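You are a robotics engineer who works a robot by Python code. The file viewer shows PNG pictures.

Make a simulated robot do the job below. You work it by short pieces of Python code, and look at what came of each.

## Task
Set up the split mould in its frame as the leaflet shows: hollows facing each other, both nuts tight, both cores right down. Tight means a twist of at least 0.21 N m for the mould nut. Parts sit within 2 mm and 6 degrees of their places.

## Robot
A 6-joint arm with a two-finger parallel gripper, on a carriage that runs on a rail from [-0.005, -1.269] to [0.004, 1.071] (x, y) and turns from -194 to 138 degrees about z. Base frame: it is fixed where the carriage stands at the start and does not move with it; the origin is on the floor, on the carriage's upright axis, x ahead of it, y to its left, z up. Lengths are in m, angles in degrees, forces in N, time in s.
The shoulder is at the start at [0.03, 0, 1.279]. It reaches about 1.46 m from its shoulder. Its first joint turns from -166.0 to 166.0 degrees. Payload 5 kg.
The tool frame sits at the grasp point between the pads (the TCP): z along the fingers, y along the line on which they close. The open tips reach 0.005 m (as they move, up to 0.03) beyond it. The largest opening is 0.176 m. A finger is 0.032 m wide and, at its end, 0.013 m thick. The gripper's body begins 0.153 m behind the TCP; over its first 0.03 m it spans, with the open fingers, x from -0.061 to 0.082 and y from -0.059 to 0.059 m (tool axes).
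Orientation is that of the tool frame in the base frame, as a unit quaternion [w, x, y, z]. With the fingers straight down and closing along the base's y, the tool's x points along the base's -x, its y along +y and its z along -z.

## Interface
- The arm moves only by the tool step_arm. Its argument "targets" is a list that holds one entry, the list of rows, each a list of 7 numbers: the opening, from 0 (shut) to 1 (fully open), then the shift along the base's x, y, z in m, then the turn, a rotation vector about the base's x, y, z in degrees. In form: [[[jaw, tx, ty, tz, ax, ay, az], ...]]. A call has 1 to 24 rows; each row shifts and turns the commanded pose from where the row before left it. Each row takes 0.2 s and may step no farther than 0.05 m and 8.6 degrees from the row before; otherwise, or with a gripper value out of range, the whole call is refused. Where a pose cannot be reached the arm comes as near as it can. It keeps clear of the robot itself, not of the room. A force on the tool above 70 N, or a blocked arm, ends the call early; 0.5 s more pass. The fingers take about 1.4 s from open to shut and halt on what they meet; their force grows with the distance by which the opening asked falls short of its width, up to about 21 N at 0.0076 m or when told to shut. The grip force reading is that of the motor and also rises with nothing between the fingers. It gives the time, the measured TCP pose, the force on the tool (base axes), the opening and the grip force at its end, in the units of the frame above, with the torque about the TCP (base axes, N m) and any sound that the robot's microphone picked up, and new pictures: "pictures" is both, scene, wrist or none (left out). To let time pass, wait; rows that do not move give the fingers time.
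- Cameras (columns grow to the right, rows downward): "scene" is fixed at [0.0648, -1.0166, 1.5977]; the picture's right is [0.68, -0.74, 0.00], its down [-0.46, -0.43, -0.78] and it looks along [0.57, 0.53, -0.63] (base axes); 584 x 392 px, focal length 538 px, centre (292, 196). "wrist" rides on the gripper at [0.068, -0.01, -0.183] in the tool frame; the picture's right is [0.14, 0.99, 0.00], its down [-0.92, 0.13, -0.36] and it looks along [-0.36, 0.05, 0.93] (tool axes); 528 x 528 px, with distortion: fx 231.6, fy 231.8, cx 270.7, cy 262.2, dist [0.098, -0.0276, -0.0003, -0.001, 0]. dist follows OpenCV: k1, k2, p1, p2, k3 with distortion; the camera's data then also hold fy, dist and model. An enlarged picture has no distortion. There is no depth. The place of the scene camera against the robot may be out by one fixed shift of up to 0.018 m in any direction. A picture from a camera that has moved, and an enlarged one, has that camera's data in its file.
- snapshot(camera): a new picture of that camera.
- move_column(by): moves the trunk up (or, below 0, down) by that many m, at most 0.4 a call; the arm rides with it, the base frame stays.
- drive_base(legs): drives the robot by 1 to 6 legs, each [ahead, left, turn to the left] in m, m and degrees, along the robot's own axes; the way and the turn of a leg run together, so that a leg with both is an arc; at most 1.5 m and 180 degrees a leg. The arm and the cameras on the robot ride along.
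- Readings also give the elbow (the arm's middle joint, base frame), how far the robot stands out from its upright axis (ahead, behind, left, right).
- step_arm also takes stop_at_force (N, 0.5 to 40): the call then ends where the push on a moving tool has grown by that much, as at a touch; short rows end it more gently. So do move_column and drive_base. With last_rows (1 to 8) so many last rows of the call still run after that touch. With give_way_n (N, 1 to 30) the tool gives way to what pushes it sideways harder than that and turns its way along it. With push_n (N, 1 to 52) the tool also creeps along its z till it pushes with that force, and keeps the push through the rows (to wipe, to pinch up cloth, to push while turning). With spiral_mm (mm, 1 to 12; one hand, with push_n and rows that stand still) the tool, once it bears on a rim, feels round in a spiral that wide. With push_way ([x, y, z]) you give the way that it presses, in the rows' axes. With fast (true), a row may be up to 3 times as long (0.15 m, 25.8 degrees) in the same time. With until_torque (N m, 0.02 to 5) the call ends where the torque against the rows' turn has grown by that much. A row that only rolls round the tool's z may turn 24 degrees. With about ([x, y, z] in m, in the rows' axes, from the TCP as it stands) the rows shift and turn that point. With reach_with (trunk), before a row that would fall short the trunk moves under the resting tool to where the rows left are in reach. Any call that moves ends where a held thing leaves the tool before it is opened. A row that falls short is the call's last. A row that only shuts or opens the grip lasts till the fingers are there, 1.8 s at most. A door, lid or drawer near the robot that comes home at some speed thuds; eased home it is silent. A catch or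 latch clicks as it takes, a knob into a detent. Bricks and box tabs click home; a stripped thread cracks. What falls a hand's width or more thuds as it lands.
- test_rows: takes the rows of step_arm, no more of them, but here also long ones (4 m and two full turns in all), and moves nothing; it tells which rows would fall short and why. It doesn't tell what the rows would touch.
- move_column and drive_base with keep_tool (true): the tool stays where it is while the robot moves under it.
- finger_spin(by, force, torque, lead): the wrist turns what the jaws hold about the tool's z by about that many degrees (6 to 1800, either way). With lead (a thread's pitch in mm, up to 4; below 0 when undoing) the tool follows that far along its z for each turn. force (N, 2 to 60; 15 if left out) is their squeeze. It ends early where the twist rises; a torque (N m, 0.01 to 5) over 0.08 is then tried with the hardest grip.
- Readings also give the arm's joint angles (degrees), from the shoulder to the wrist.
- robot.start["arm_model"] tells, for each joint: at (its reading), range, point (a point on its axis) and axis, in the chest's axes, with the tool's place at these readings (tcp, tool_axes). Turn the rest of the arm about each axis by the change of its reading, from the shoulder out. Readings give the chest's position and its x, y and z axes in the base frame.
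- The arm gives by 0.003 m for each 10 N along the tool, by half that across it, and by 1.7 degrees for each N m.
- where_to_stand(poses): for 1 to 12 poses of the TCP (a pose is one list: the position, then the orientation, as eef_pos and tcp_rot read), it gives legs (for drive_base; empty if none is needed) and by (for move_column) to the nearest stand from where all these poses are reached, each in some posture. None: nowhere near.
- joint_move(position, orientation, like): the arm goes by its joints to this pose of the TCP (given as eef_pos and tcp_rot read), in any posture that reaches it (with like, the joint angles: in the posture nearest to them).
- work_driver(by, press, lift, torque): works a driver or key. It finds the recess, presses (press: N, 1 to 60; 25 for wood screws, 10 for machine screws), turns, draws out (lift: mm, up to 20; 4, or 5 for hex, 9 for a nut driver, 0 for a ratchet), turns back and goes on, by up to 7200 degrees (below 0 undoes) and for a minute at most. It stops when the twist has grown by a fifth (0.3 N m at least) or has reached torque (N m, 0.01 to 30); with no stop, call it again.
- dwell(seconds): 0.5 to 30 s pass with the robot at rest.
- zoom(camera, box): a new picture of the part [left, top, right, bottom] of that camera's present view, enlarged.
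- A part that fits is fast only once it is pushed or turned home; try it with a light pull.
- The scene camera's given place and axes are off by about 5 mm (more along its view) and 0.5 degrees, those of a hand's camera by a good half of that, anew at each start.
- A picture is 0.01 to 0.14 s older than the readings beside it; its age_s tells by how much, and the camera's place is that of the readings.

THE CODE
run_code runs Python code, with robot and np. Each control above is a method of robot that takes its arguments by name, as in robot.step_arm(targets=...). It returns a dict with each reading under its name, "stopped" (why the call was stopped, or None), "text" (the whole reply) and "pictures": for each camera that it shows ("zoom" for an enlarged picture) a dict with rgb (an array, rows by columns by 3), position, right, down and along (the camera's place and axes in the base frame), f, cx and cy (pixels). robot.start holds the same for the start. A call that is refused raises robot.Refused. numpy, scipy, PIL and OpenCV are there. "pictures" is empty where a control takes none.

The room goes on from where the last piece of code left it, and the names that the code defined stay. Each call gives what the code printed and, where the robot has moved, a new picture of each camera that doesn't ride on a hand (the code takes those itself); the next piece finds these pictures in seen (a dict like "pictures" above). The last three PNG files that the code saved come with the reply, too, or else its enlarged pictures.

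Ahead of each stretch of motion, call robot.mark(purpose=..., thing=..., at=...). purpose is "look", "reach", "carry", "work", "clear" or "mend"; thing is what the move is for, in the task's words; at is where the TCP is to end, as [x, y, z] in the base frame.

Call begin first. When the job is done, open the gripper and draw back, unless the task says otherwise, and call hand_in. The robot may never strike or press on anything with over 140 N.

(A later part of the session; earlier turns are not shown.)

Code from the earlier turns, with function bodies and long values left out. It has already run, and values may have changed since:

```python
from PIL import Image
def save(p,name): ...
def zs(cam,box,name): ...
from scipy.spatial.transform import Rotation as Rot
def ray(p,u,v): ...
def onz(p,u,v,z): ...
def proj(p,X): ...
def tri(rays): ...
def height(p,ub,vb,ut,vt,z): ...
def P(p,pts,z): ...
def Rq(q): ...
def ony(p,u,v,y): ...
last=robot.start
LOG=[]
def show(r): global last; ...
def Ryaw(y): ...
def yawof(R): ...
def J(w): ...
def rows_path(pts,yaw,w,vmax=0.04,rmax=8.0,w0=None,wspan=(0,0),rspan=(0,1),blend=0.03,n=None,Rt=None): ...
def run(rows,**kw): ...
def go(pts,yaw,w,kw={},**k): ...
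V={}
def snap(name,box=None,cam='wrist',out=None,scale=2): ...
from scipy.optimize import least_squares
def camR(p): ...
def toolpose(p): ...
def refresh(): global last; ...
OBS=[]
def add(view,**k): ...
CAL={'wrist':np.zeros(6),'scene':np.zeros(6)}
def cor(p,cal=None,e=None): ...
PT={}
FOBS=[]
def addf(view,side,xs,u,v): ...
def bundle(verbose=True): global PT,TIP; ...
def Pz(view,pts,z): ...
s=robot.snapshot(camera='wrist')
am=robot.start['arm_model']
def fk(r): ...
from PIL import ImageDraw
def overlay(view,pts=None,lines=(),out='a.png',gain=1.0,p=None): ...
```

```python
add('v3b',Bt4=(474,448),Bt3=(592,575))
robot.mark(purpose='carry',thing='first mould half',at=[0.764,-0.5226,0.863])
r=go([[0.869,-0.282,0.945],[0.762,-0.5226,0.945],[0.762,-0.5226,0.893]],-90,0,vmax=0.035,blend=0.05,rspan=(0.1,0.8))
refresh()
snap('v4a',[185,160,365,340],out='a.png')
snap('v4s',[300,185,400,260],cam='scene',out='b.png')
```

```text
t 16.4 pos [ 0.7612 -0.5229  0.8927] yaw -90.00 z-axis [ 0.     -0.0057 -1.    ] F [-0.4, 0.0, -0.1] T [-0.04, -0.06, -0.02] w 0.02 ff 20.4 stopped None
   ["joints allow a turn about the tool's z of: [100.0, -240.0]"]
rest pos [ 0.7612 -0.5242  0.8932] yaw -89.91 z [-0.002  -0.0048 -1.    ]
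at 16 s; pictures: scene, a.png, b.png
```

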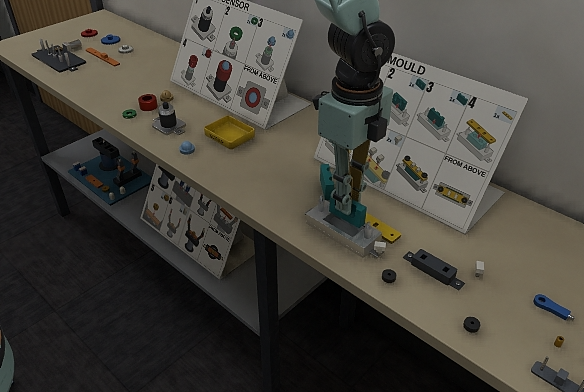

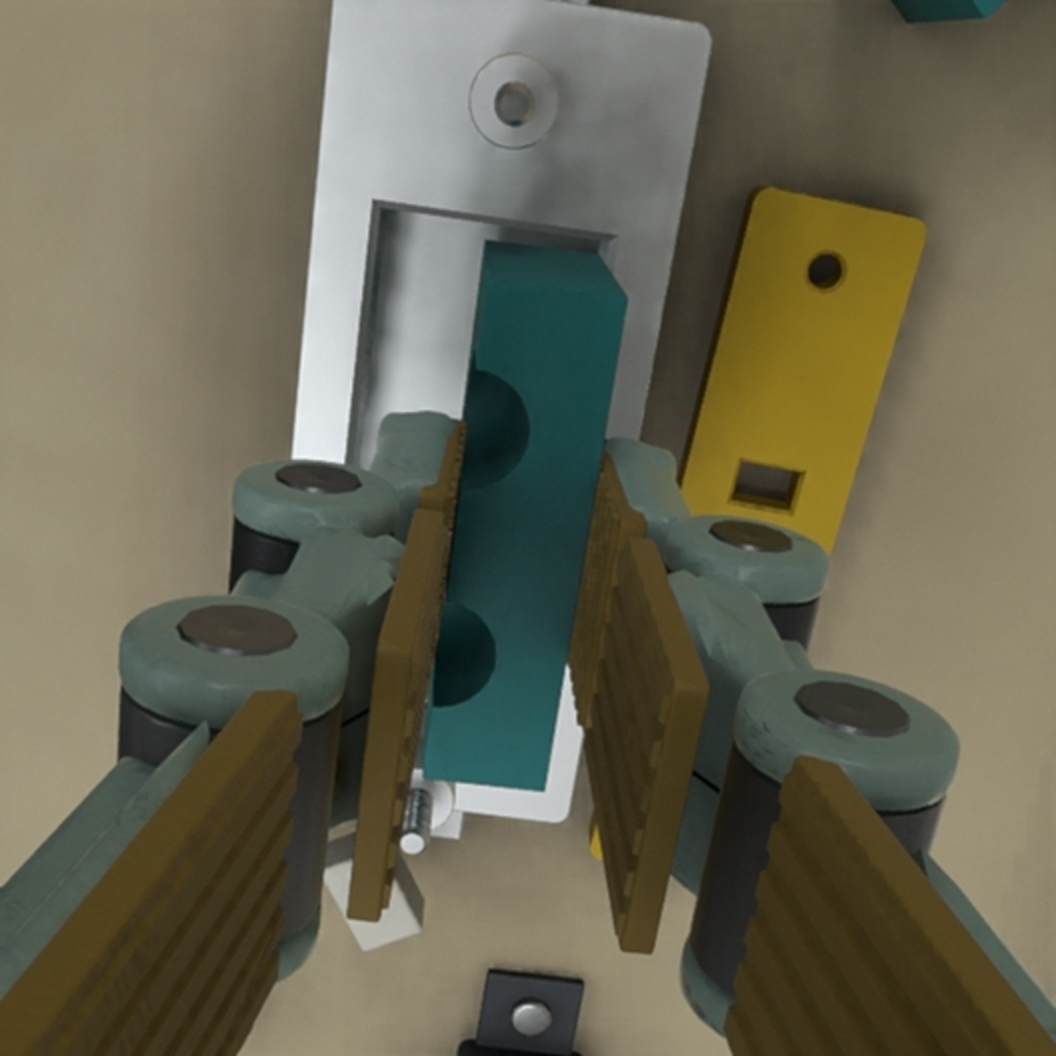

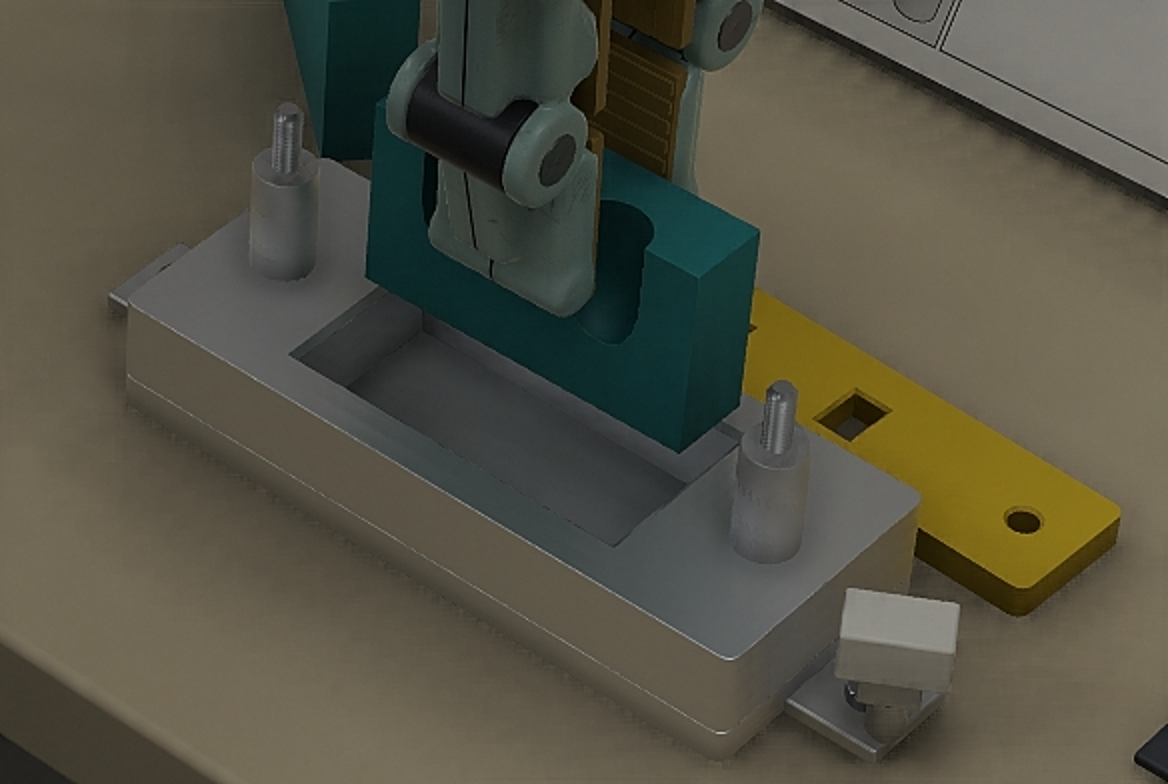

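```python
PE={}
def pkey(p): return tuple(np.round(p['position'],4))
def cor(p,cal=None,pe=None):
    c=(cal or CAL)[p['cam']]; R=camR(p); q=dict(p); pos=p['position']+R@c[:3]
    R2=R@Rot.from_rotvec(c[3:]).as_matrix()
    e=(PE if pe is None else pe).get(pkey(p)) if p['cam']=='wrist' else None
    if e is not None:
        t=toolpose(p)[0]; E=Rot.from_rotvec(e[3:]).as_matrix(); pos=t+e[:3]+E@(pos-t); R2=E@R2
    q['position']=pos; q['right'],q['down'],q['along']=R2.T; return q
def truetool(view):
    p=V[view]; t,R=toolpose(p); e=PE.get(pkey(p),np.zeros(6)); return t+e[:3],Rot.from_rotvec(e[3:]).as_matrix()@R
CONS=[]
def bundle(verbose=True,only=None):
    global PT,TIP
    names=sorted({n for _,n,_,_ in OBS}); 
    names=[n for n in names if len({tuple(np.round(V[v]['position'],2)) for v,m,_,_ in OBS if m==n})>1]
    ob=[o for o in OBS if o[1] in names]
    X0=np.array([PT[n] if n in PT else tri([ray(cor(V[v]),a,b) for v,m,a,b in ob if m==n])[0] for n in names])
    ws=sorted({round(V[v]['w'],3) for v,*_ in FOBS}); views=sorted({o[0] for o in ob}); ob=sorted(ob,key=lambda o:o[0])
    keys=sorted({pkey(V[v]) for v in views if V[v]['cam']=='wrist'}); o1=12+len(ws); o2=o1+6*len(keys)
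    idx={v:[names.index(o[1]) for o in ob if o[0]==v] for v in views}; uv={v:np.array([o[2:] for o in ob if o[0]==v]) for v in views}
    fv=sorted({o[0] for o in FOBS}); TP={v:toolpose(V[v]) for v in fv}
    def res(x):
        cal={'wrist':x[:6],'scene':x[6:12]}; X=x[o2:].reshape(-1,3); E=x[o1:o2].reshape(-1,6); pe=dict(zip(keys,E))
        out=[((proj(cor(V[v],cal,pe),X[idx[v]])-uv[v])/0.7).ravel() for v in views]
        C={v:cor(V[v],cal,{}) for v in fv}
        for v,s,xs,a,b in FOBS:
            t,R=TP[v]; w=V[v]['w']
            out.append((proj(C[v],t+R@np.array([xs*0.016,s*w/2,x[12+ws.index(round(w,3))]]))[0]-[a,b])/1.5)
        out+=[x[:3]/0.003,x[3:6]/0.006,x[6:9]/0.012,x[9:12]/0.009,E[:,:3].ravel()/0.0007,E[:,3:].ravel()/0.0015]
        D=dict(zip(names,X))
        for c in CONS: out.append(np.atleast_1d(c(D))/0.0001)
        return np.concatenate(out)
    x0=np.r_[CAL['wrist'],CAL['scene'],[TIP.get(w,0.02) for w in ws],np.concatenate([PE.get(k,np.zeros(6)) for k in keys]),X0.ravel()]
    s=least_squares(res,x0,x_scale=0.001,loss='soft_l1',f_scale=2,max_nfev=15)
    CAL['wrist']=s.x[:6];CAL['scene']=s.x[6:12]; PT=dict(zip(names,s.x[o2:].reshape(-1,3))); TIP=dict(zip(ws,s.x[12:o1])); PE.update(dict(zip(keys,s.x[o1:o2].reshape(-1,6))))
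    if verbose:
        print(CAL); print('tips',TIP); print('rms',np.sqrt(np.mean(s.fun**2)))
        for k in keys: print('pose err',np.array(k),PE[k])
        for n in names:
            if only is None or any(n.startswith(o) for o in only): print(n,PT[n])
        for i,o in enumerate(ob+FOBS):
            if np.abs(s.fun[2*i:2*i+2]).max()>2.2: print('big',o,s.fun[2*i:2*i+2])
def samez(*ns): CONS.append(lambda D:[D[n][2]-D[ns[0]][2] for n in ns[1:]])
def vert(a,b): CONS.append(lambda D:(D[a]-D[b])[:2])
add('v4a',sp=(514,103),sm=(412,843),p_mp=(373,199),p_pp=(617,235),bp=(827,271),c1d=(364,951),c1c=(422,932),H1b_mp=(485,240),H1t_mp=(489,281),H1t_mm=(424,777),H1t_pm=(545,791))
add('v4s',H1b_mp=(365,276),H1t_mp=(375,103),H1t_mm=(697,278),H1t_pm=(760,230))
samez('p_mp','p_pp','p_mm'); samez('sp','sm'); samez('bp','bm'); samez('At_mm','At_mp','At_pm','At_pp','Bt1','Bt2','Bt3','Bt4'); samez('Ab_mp','Bb1','Bb4'); samez('n1','n2'); samez('c1a','c1b','c1c','c1d')
vert('At_mp','Ab_mp');vert('Bt1','Bb1');vert('Bt4','Bb4')
import time; t0=time.time(); bundle(); print(time.time()-t0)
print(truetool('v4a'))
snap('v4b',[225,160,313,248],out='a.png')
```

```text
{'wrist': array([-0.0013, -0.0009, -0.0011, -0.0013, -0.0018, -0.0004]), 'scene': array([-0.0006,  0.0121,  0.0045,  0.0012, -0.0044,  0.0007])}
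tips {0.044: np.float64(0.028437498598058955), 0.176: np.float64(0.0034464968112153643)}
rms 0.48802489231367846
pose err [ 0.0896 -0.6524  1.3542] [ 0.      0.0001  0.      0.0002 -0.0002  0.0004]
pose err [ 0.695  -0.3856  1.1582] [-0.0005  0.0002  0.0009 -0.0006  0.0006 -0.    ]
pose err [ 0.7516 -0.4552  1.0764] [ 0.0016 -0.0004 -0.0001 -0.0005 -0.0008  0.0004]
pose err [ 0.8542 -0.2072  1.0815] [ 0.0001  0.0001 -0.0006  0.0002 -0.0002 -0.0013]
pose err [ 0.8554 -0.212   1.0397] [-0.0008 -0.     -0.0001  0.0001  0.0001 -0.0002]
Ab_mp [ 0.8558 -0.2384  0.7997]
At_mm [ 0.8621 -0.318   0.8442]
At_mp [ 0.8558 -0.2384  0.8442]
At_pm [ 0.8819 -0.3164  0.8442]
At_pp [ 0.8756 -0.2369  0.8442]
Bb1 [ 0.8102 -0.4259  0.7997]
Bb4 [ 0.8629 -0.366   0.7997]
Bt1 [ 0.8102 -0.426   0.8442]
Bt2 [ 0.8247 -0.439   0.8442]
Bt3 [ 0.8777 -0.379   0.8442]
Bt4 [ 0.8629 -0.366   0.8442]
H1b_mp [ 0.7521 -0.4843  0.8373]
H1t_mm [ 0.7535 -0.5634  0.8819]
H1t_mp [ 0.7532 -0.4841  0.8818]
H1t_pm [ 0.7732 -0.5635  0.8816]
bm [ 0.8113 -0.6086  0.8075]
bp [ 0.8181 -0.4847  0.8075]
c1a [ 0.7353 -0.6153  0.8336]
c1b [ 0.747  -0.6086  0.8337]
c1c [ 0.7581 -0.6271  0.8337]
c1d [ 0.7464 -0.6339  0.8336]
n1 [ 0.7086 -0.6721  0.8142]
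n2 [ 0.7123 -0.8458  0.8142]
p_mm [ 0.7316 -0.5647  0.8275]
p_mp [ 0.732  -0.4814  0.8275]
p_pp [ 0.7753 -0.4817  0.8275]
sm [ 0.7532 -0.5851  0.8674]
sp [ 0.7536 -0.4611  0.8674]
1.1087102890014648
(array([ 0.7629, -0.5245,  0.8931]), array([[-0.0019,  1.    , -0.0012],
       [ 1.    ,  0.0019, -0.0052],
       [-0.0052, -0.0012, -1.    ]]))
at 16 s; pictures: a.png
```

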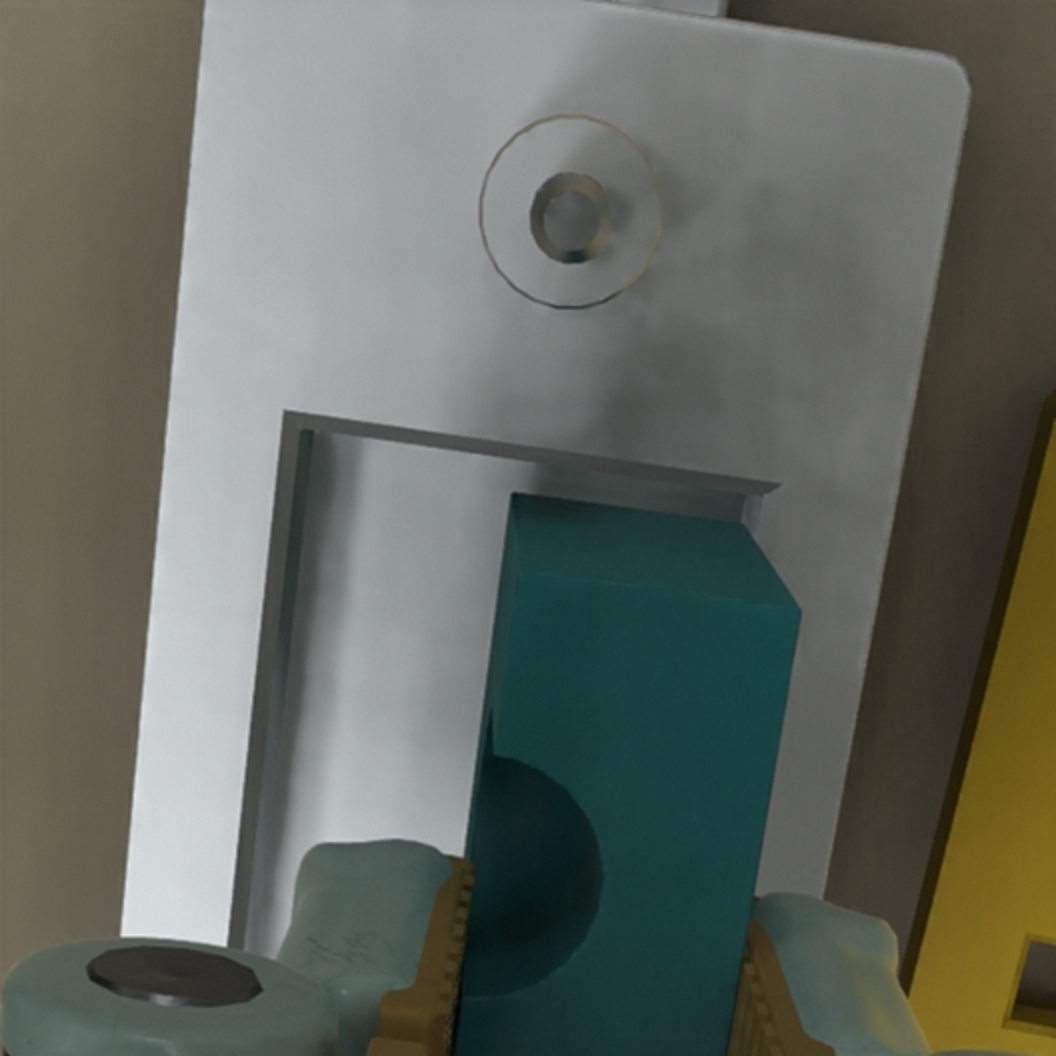

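```python
rows=[[0,-0.0002,0.0005,-0.003,0.1,-0.55,-0.2],[0,-0.0002,0.0003,-0.004,0.1,-0.55,-0.2]]+[[0,0,0,-0.004,0,0,0]]*2+[[0,0.0003,0,-0.004,0,0,0]]*3+[[0,0,0,-0.0015,0,0,0]]*4
r=run(rows,stop_at_force=6)
refresh()
snap('v5a',[185,135,365,315],out='a.png')
snap('v5s',[300,185,400,260],cam='scene',out='b.png')
```

```text
t 18.9 pos [ 0.7599 -0.5227  0.863 ] yaw -90.33 z-axis [ 0.0226  0.0028 -0.9997] F [-0.4, -1.4, 0.2] T [-0.04, 0.01, 0.02] w 0.02 ff 20.8 stopped stopped in row 10: the force on the tool changed by as much as was asked; the commanded pose now lies on the row's line, as far along as the tool got
   ["joints allow a turn about the tool's z of: [100.0, -240.0]", "stopped in row 10: the force on the tool changed by as much as was asked; the commanded pose now lies on the row's line, as far along as the tool got"]
rest pos [ 0.7616 -0.5221  0.8637] yaw -90.23 z [ 0.0205  0.0009 -0.9998]
at 19 s; pictures: scene, a.png, b.png
```

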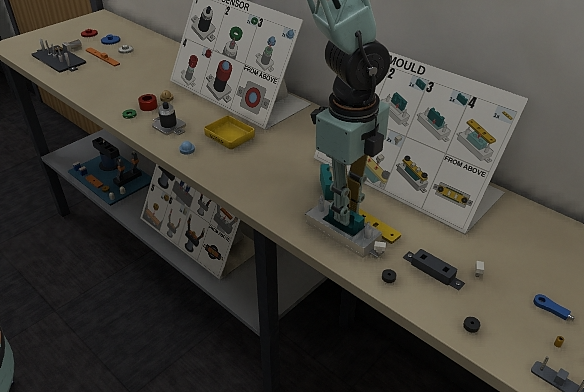

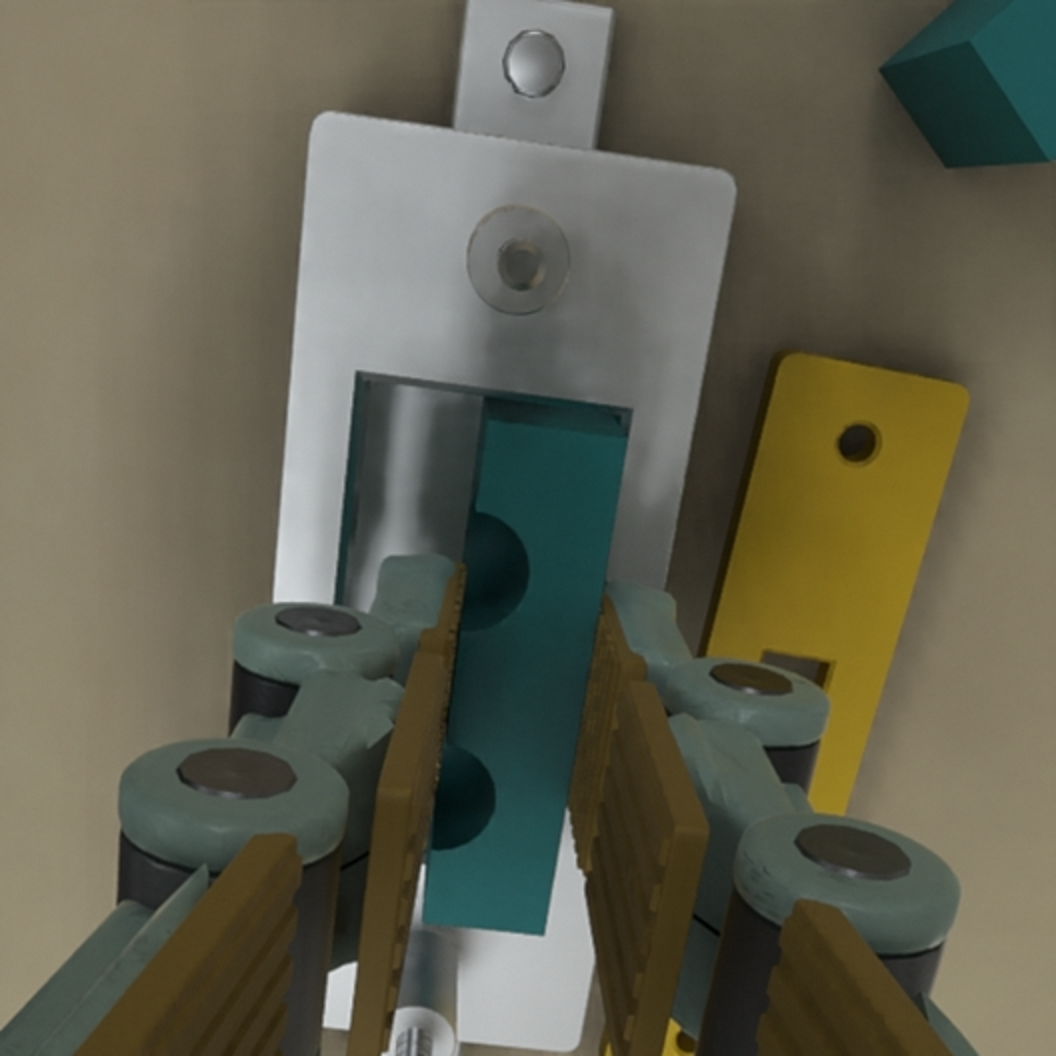

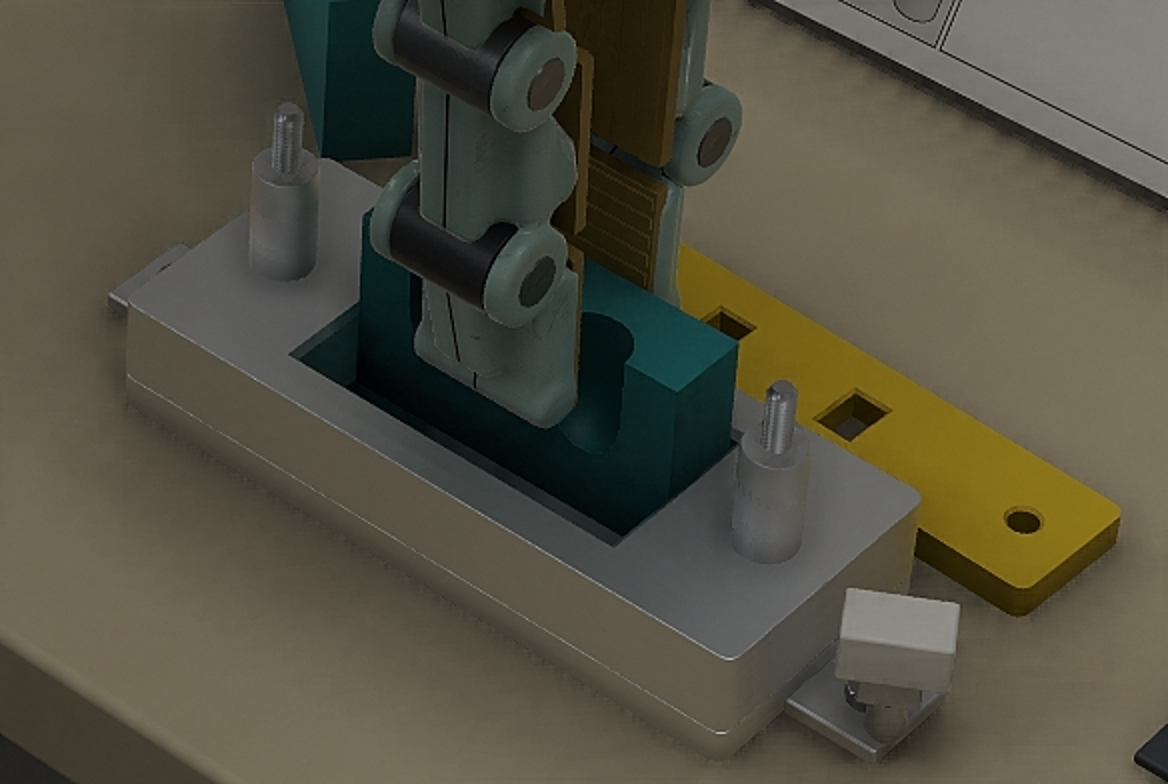

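```python
add('v5a',sp=(522,265),p_mp=(357,370),p_pp=(633,409),bp=(858,443),tp=(534,63),Bb1=(879,69),Bt1=(971,41),H2t_mp=(488,420),H2t_mm=(423,922),H2t_pm=(545,936))
add('v5s',H2t_mp=(362,215),H2t_mm=(677,393),H2t_pm=(738,345))
bundle(only=['H2','p_','s','B'])
snap('v5b',[260,170,348,258],out='a.png')
```

```text
{'wrist': array([-0.0015, -0.0008, -0.0011, -0.001 , -0.0013, -0.0002]), 'scene': array([-0.0004,  0.0112,  0.0048,  0.0006, -0.0047,  0.0012])}
tips {0.044: np.float64(0.02834277376230237), 0.176: np.float64(0.00338061431750205)}
rms 0.48522229214821555
pose err [ 0.0896 -0.6524  1.3542] [ 0.0001  0.0002  0.0001  0.0002 -0.0004  0.0006]
pose err [ 0.695  -0.3856  1.1582] [-0.0004  0.0004  0.0007 -0.0009  0.0006  0.0002]
pose err [ 0.7482 -0.4541  1.047 ] [-0.     -0.0009  0.0003  0.     -0.0006 -0.0005]
pose err [ 0.7516 -0.4552  1.0764] [ 0.0017 -0.     -0.0002 -0.0004 -0.0006  0.0004]
pose err [ 0.8542 -0.2072  1.0815] [ 0.      0.0002 -0.0006  0.0003 -0.0001 -0.0013]
pose err [ 0.8554 -0.212   1.0397] [-0.0009  0.0001 -0.0002  0.0001  0.0001 -0.0002]
Bb1 [ 0.81   -0.4257  0.7998]
Bb4 [ 0.8628 -0.3658  0.7997]
Bt1 [ 0.81   -0.4258  0.8443]
Bt2 [ 0.8247 -0.4387  0.8443]
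Bt3 [ 0.8776 -0.3788  0.8443]
Bt4 [ 0.8628 -0.3658  0.8443]
H2t_mm [ 0.7521 -0.562   0.8526]
H2t_mp [ 0.7523 -0.4822  0.8524]
H2t_pm [ 0.7718 -0.5622  0.8525]
p_mm [ 0.7317 -0.5644  0.8275]
p_mp [ 0.732  -0.481   0.8275]
p_pp [ 0.7754 -0.4813  0.8275]
sm [ 0.7533 -0.5848  0.8674]
sp [ 0.7536 -0.4608  0.8674]
at 19 s; pictures: a.png
```

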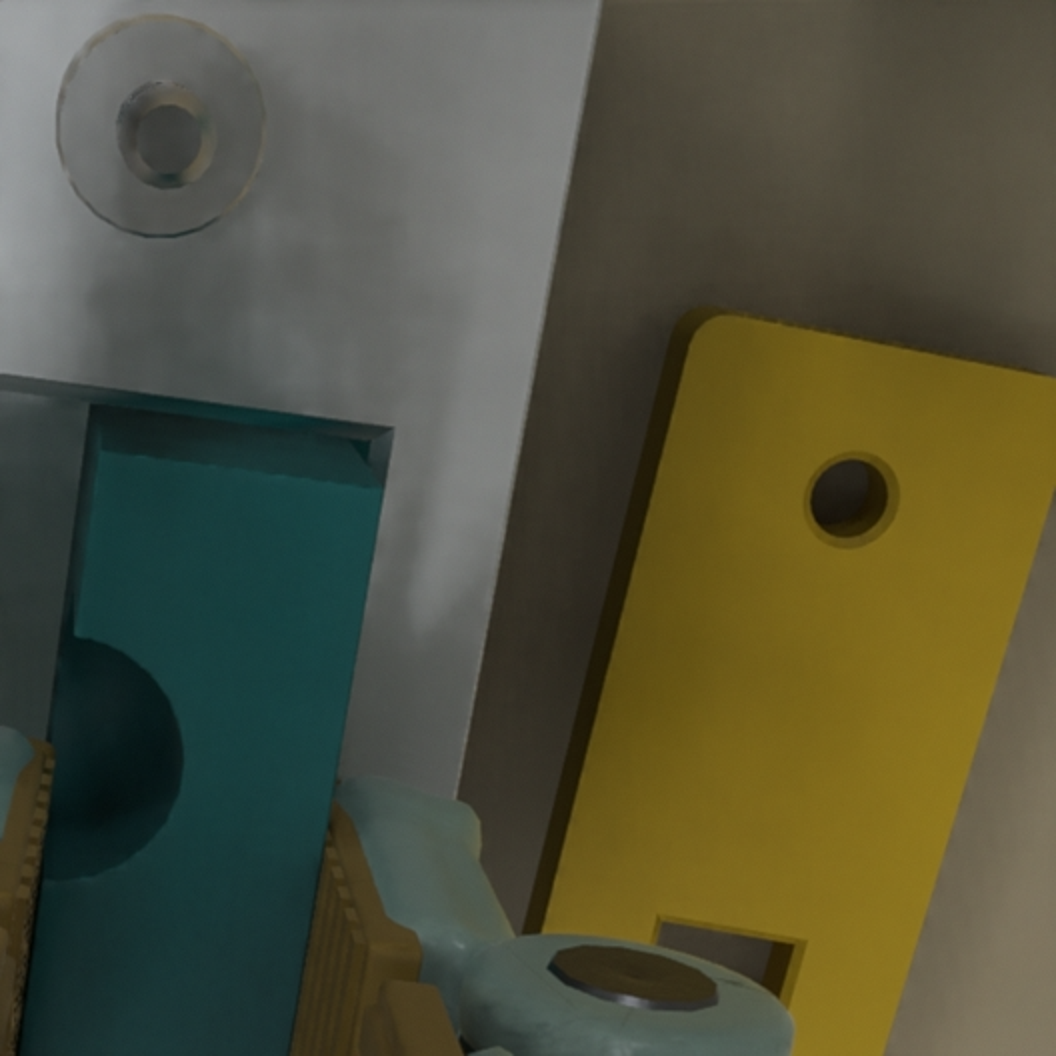

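```python
r=run([[0,0.0007,-0.0001,0,0,0,0]]*5,stop_at_force=3)
refresh()
snap('v6a',[185,135,365,315],out='a.png')
snap('v6s',[300,185,400,260],cam='scene',out='b.png')
```

```text
t 20.6 pos [ 0.7626 -0.5227  0.8639] yaw -90.33 z-axis [ 0.017   0.0028 -0.9999] F [-1.3, -0.6, -0.1] T [0.04, -0.03, 0.01] w 0.02 ff 21.4 stopped stopped in row 5: the force on the tool changed by as much as was asked; the commanded pose now lies on the row's line, as far along as the tool got
   ["joints allow a turn about the tool's z of: [100.0, -240.0]", "stopped in row 5: the force on the tool changed by as much as was asked; the commanded pose now lies on the row's line, as far along as the tool got"]
rest pos [ 0.7636 -0.524   0.8645] yaw -90.18 z [ 0.0166  0.0043 -0.9999]
at 21 s; pictures: scene, a.png, b.png
```

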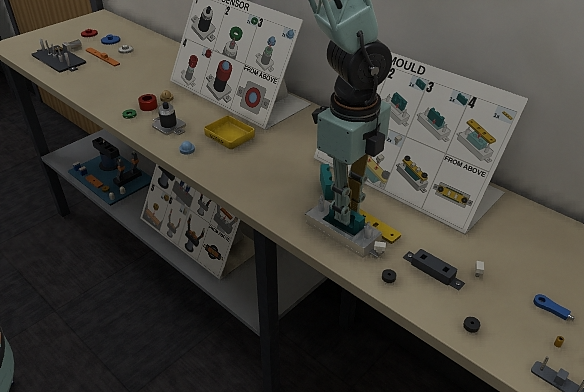

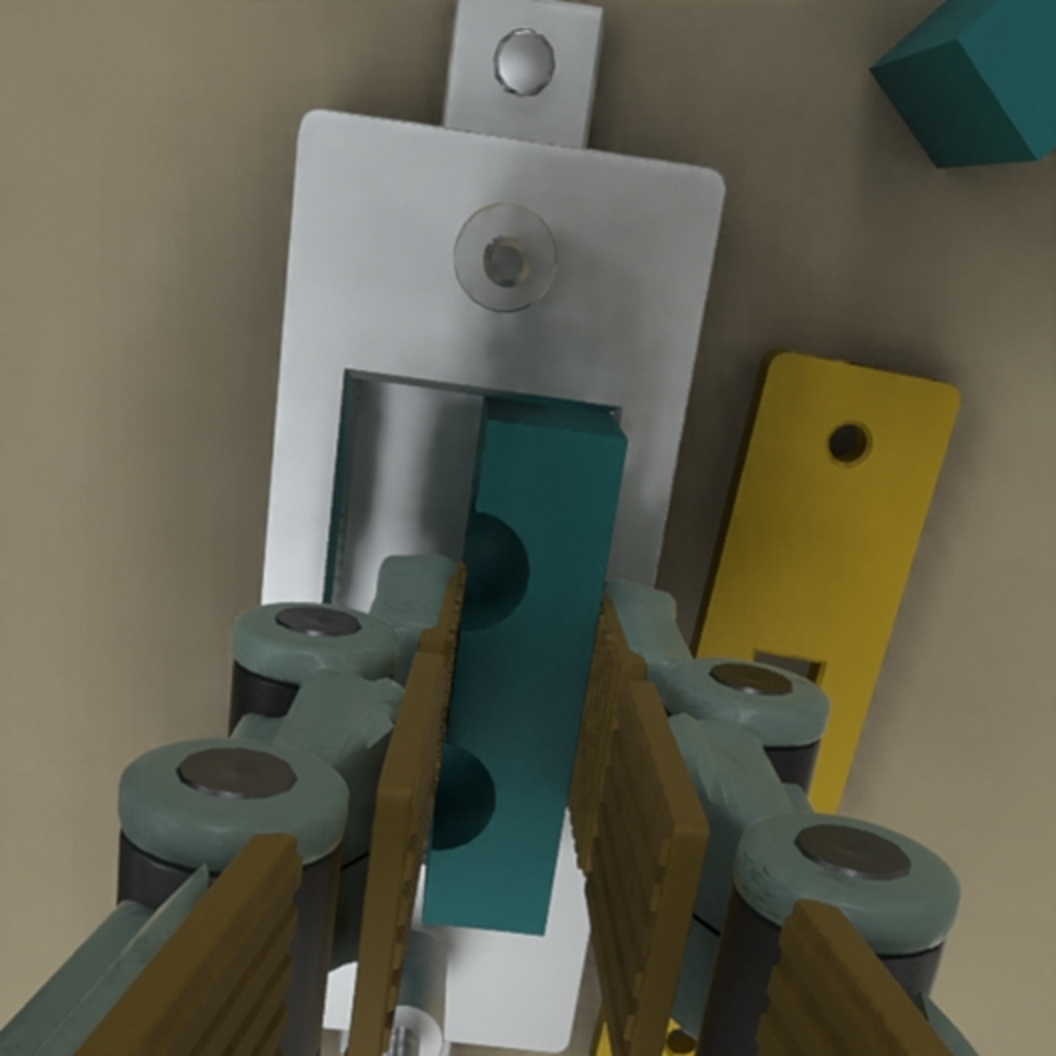

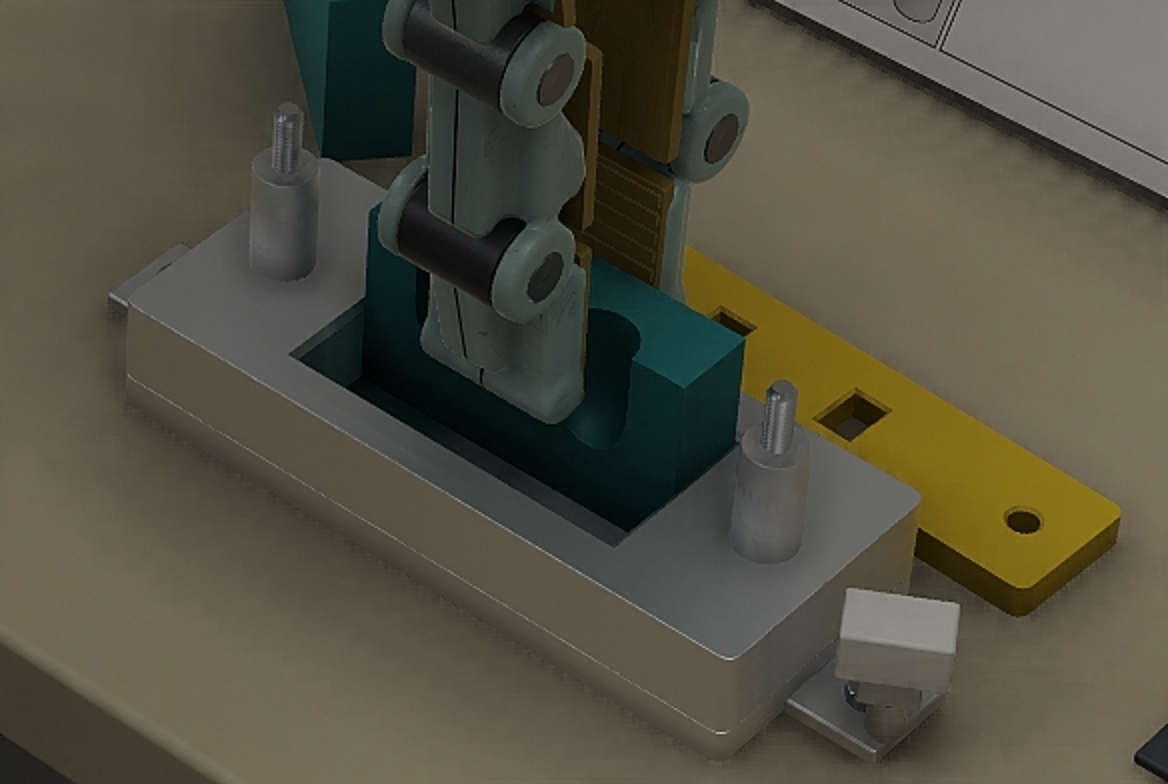

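```python
robot.mark(purpose='clear',thing='first mould half',at=[0.763,-0.523,0.92])
run([[J(0.032),0,0,0,0,0,0]])
Bc=np.mean([PT['Bt%d'%i] for i in (1,2,3,4)],0); yB=-41.35
gB=Bc+Ryaw(yB).as_matrix()[:,0]*0.012
robot.mark(purpose='reach',thing='second mould half',at=[gB[0],gB[1],0.855])
r=go([[0.763,-0.523,0.925],[gB[0],gB[1],0.925],[gB[0],gB[1],0.89]],yB,0.1,w0=0.032,wspan=(0.1,1),rspan=(0.15,0.9),vmax=0.035,blend=0.035)
refresh()
snap('v7a',[175,160,375,360],out='a.png')
snap('v7',out='b.png')
snap('v7s',[300,185,400,260],cam='scene',out='c.png')
```

```text
t 21.1 pos [ 0.7627 -0.5228  0.8639] yaw -90.24 z-axis [ 0.024  -0.0015 -0.9997] F [0.0, -0.1, 0.0] T [0.05, 0.0, -0.03] w 0.0317 ff 0.0 stopped None
   ['mean force: [-0.35, 0.05, 0.1]', "joints allow a turn about the tool's z of: [100.0, -240.0]"]
t 23.7 pos [ 0.8351 -0.3923  0.8896] yaw -41.22 z-axis [-0.0056  0.0021 -1.    ] F [0.0, 0.1, -0.9] T [0.02, -0.01, -0.03] w 0.1 ff 0.0 stopped None
   ["joints allow a turn about the tool's z of: [140.0, -200.0]"]
rest pos [ 0.8338 -0.3924  0.8895] yaw -41.32 z [-0.004  -0.0007 -1.    ]
at 24 s; pictures: scene, a.png, b.png, c.png
```

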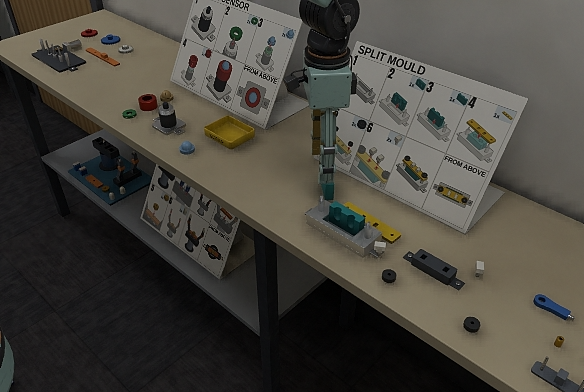

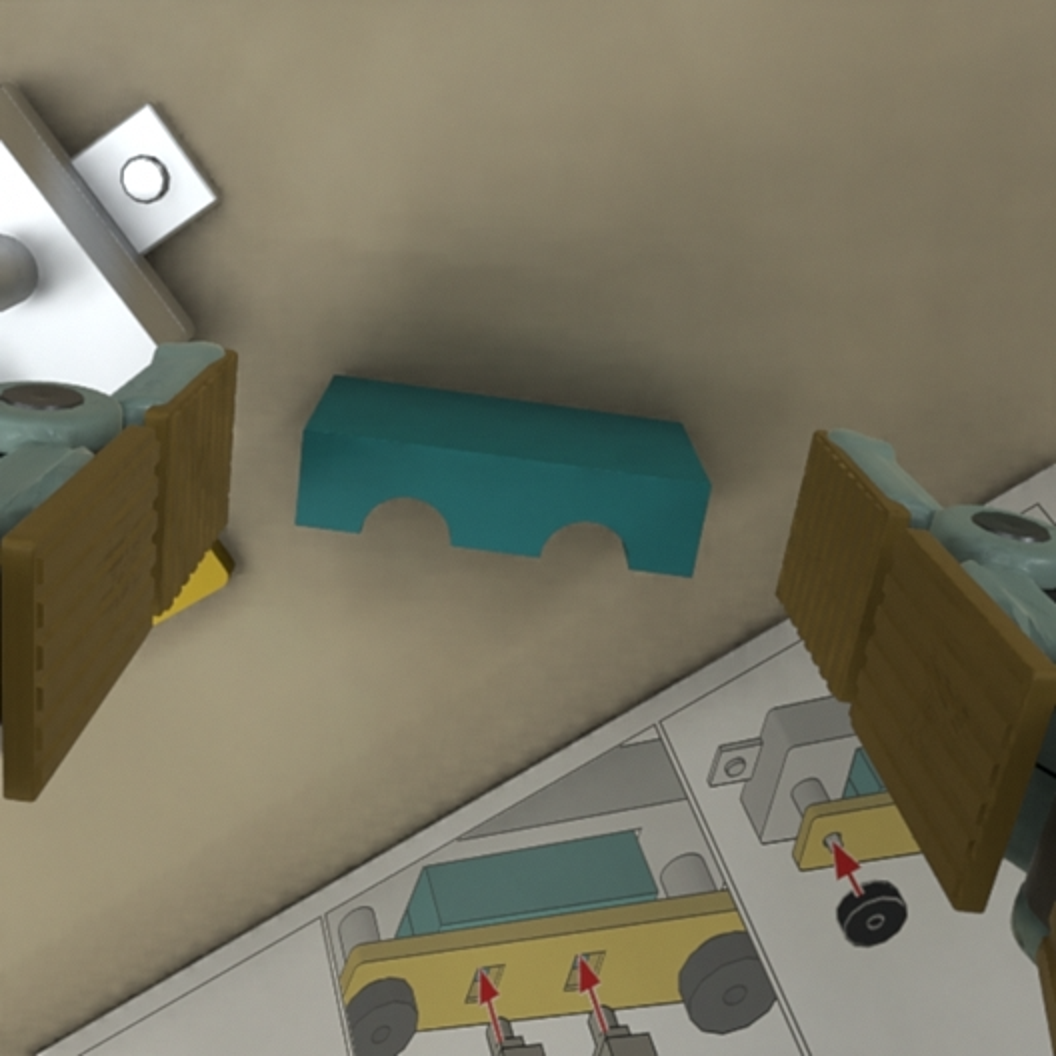

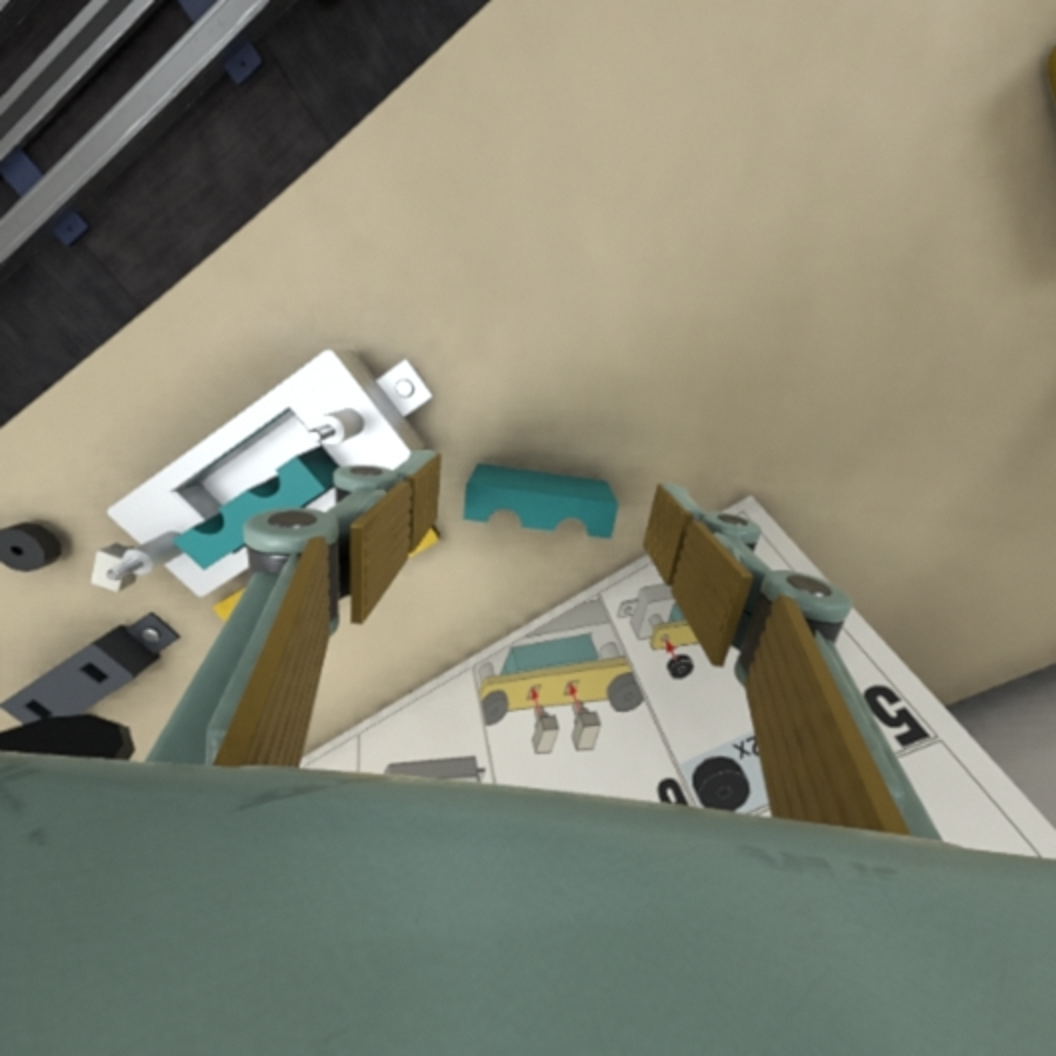

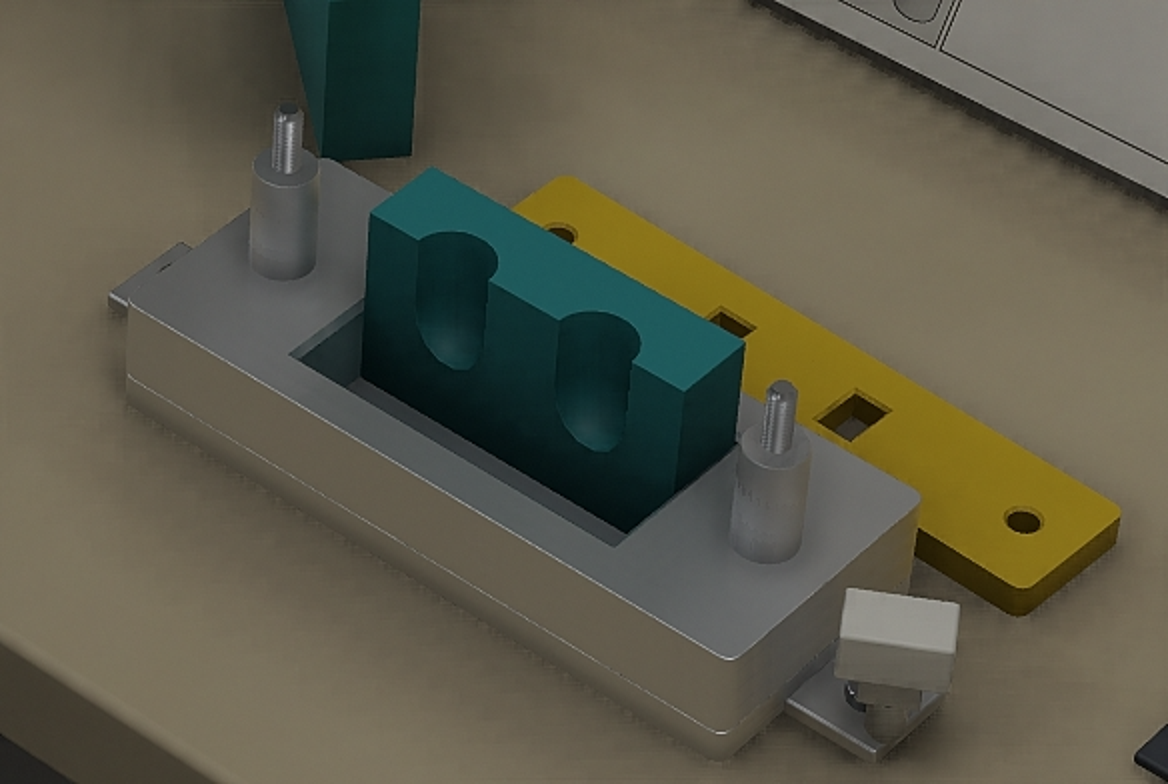

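```python
add('v7a',Bb1=(335,374),Bb4=(681,423),Bt1=(303,430),Bt4=(711,483),Bt3=(692,577),Bt2=(295,524),tp=(145,179))
addf('v7a',-1,1,238,351);addf('v7a',-1,-1,229,528);addf('v7a',1,1,813,430);addf('v7a',1,-1,776,595)
bundle(only=['B'])
t,R=truetool('v7a'); print(t); print([R.T@(PT['Bt%d'%i]-t) for i in (1,2,3,4)])
snap('v7b',[45,175,185,315],out='a.png')
```

```text
{'wrist': array([-0.0014, -0.0006, -0.0012, -0.0005, -0.0015, -0.0003]), 'scene': array([-0.0005,  0.0107,  0.0045, -0.    , -0.0048,  0.0015])}
tips {0.044: np.float64(0.028226698797946), 0.1: np.float64(0.024336550522705634), 0.176: np.float64(0.0032943281839669563)}
rms 0.48818961705734365
pose err [ 0.0896 -0.6524  1.3542] [ 0.0001  0.0002  0.0001  0.0003 -0.0004  0.0007]
pose err [ 0.695  -0.3856  1.1582] [-0.0006  0.0005  0.0005 -0.0009  0.0008  0.0001]
pose err [ 0.7482 -0.4541  1.047 ] [-0.0002 -0.0008  0.0002 -0.     -0.0005 -0.0005]
pose err [ 0.7516 -0.4552  1.0764] [ 0.0015  0.0001 -0.0002 -0.0004 -0.0006  0.0003]
pose err [ 0.7769 -0.3547  1.0732] [ 0.0009 -0.0006  0.0005 -0.0003 -0.      0.0003]
pose err [ 0.8542 -0.2072  1.0815] [-0.0002  0.0003 -0.0007  0.0004 -0.0001 -0.0013]
pose err [ 0.8554 -0.212   1.0397] [-0.0011  0.0002 -0.0003  0.0002  0.0001 -0.0003]
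Bb1 [ 0.8098 -0.4256  0.7995]
Bb4 [ 0.8626 -0.3658  0.7995]
Bt1 [ 0.8098 -0.4257  0.8441]
Bt2 [ 0.8244 -0.4386  0.8441]
Bt3 [ 0.8774 -0.3788  0.8441]
Bt4 [ 0.8626 -0.3657  0.8441]
[ 0.8347 -0.393   0.89  ]
[array([-0.003 , -0.0408,  0.0461]), array([-0.0225, -0.0409,  0.046 ]), array([-0.0228,  0.039 ,  0.0457]), array([-0.003 ,  0.039 ,  0.0458])]
at 24 s; pictures: a.png
```

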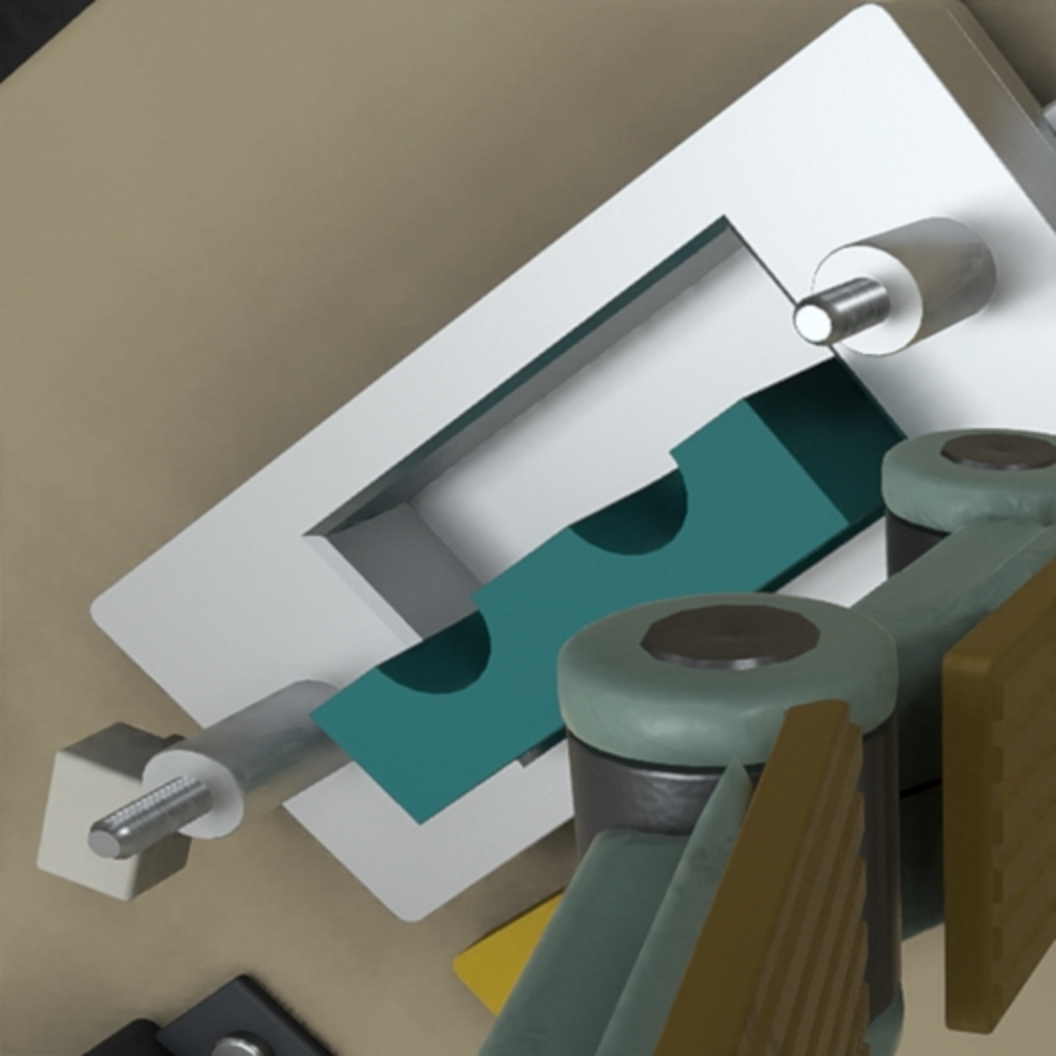

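```python
add('v7b',sp=(814,322),sm=(104,843),p_mp=(724,214),p_mm=(303,535),c1a=(56,753),c1d=(36,868),c1c=(129,901),A2_mp=(743,398),A2_pp=(850,525),A2_mm=(311,715),A2_pm=(419,825))
add('v7s',A2_mp=(370,213),A2_pp=(433,166),A2_mm=(684,392),A2_pm=(746,343))
d=R@np.array([-0.0008,-0.0009,0]); d[2]=-0.034
r=go([last['eef_pos']+d],-41.3,0.092,vmax=0.02)
r=run([[0,0,0,0,0,0,0]])
refresh()
snap('v8a',[175,160,375,360],out='a.png')
```

```text
t 24.5 pos [ 0.8349 -0.3935  0.8565] yaw -41.22 z-axis [-0.0075  0.0028 -1.    ] F [-0.8, 0.1, -0.2] T [-0.03, -0.09, 0.0] w 0.0923 ff 0.0 stopped None
   ["joints allow a turn about the tool's z of: [140.0, -200.0]"]
t 25.6 pos [ 0.8351 -0.3932  0.8564] yaw -41.22 z-axis [-0.0037  0.0014 -1.    ] F [0.8, 0.8, 0.3] T [0.0, 0.09, -0.01] w 0.0801 ff 20.6 stopped None
   ['mean force: [-0.15, -0.18, 0.38]', "joints allow a turn about the tool's z of: [140.0, -200.0]"]
rest pos [ 0.8356 -0.3929  0.8561] yaw -41.21 z [-0.0032 -0.0012 -1.    ]
at 26 s; pictures: scene, a.png
```

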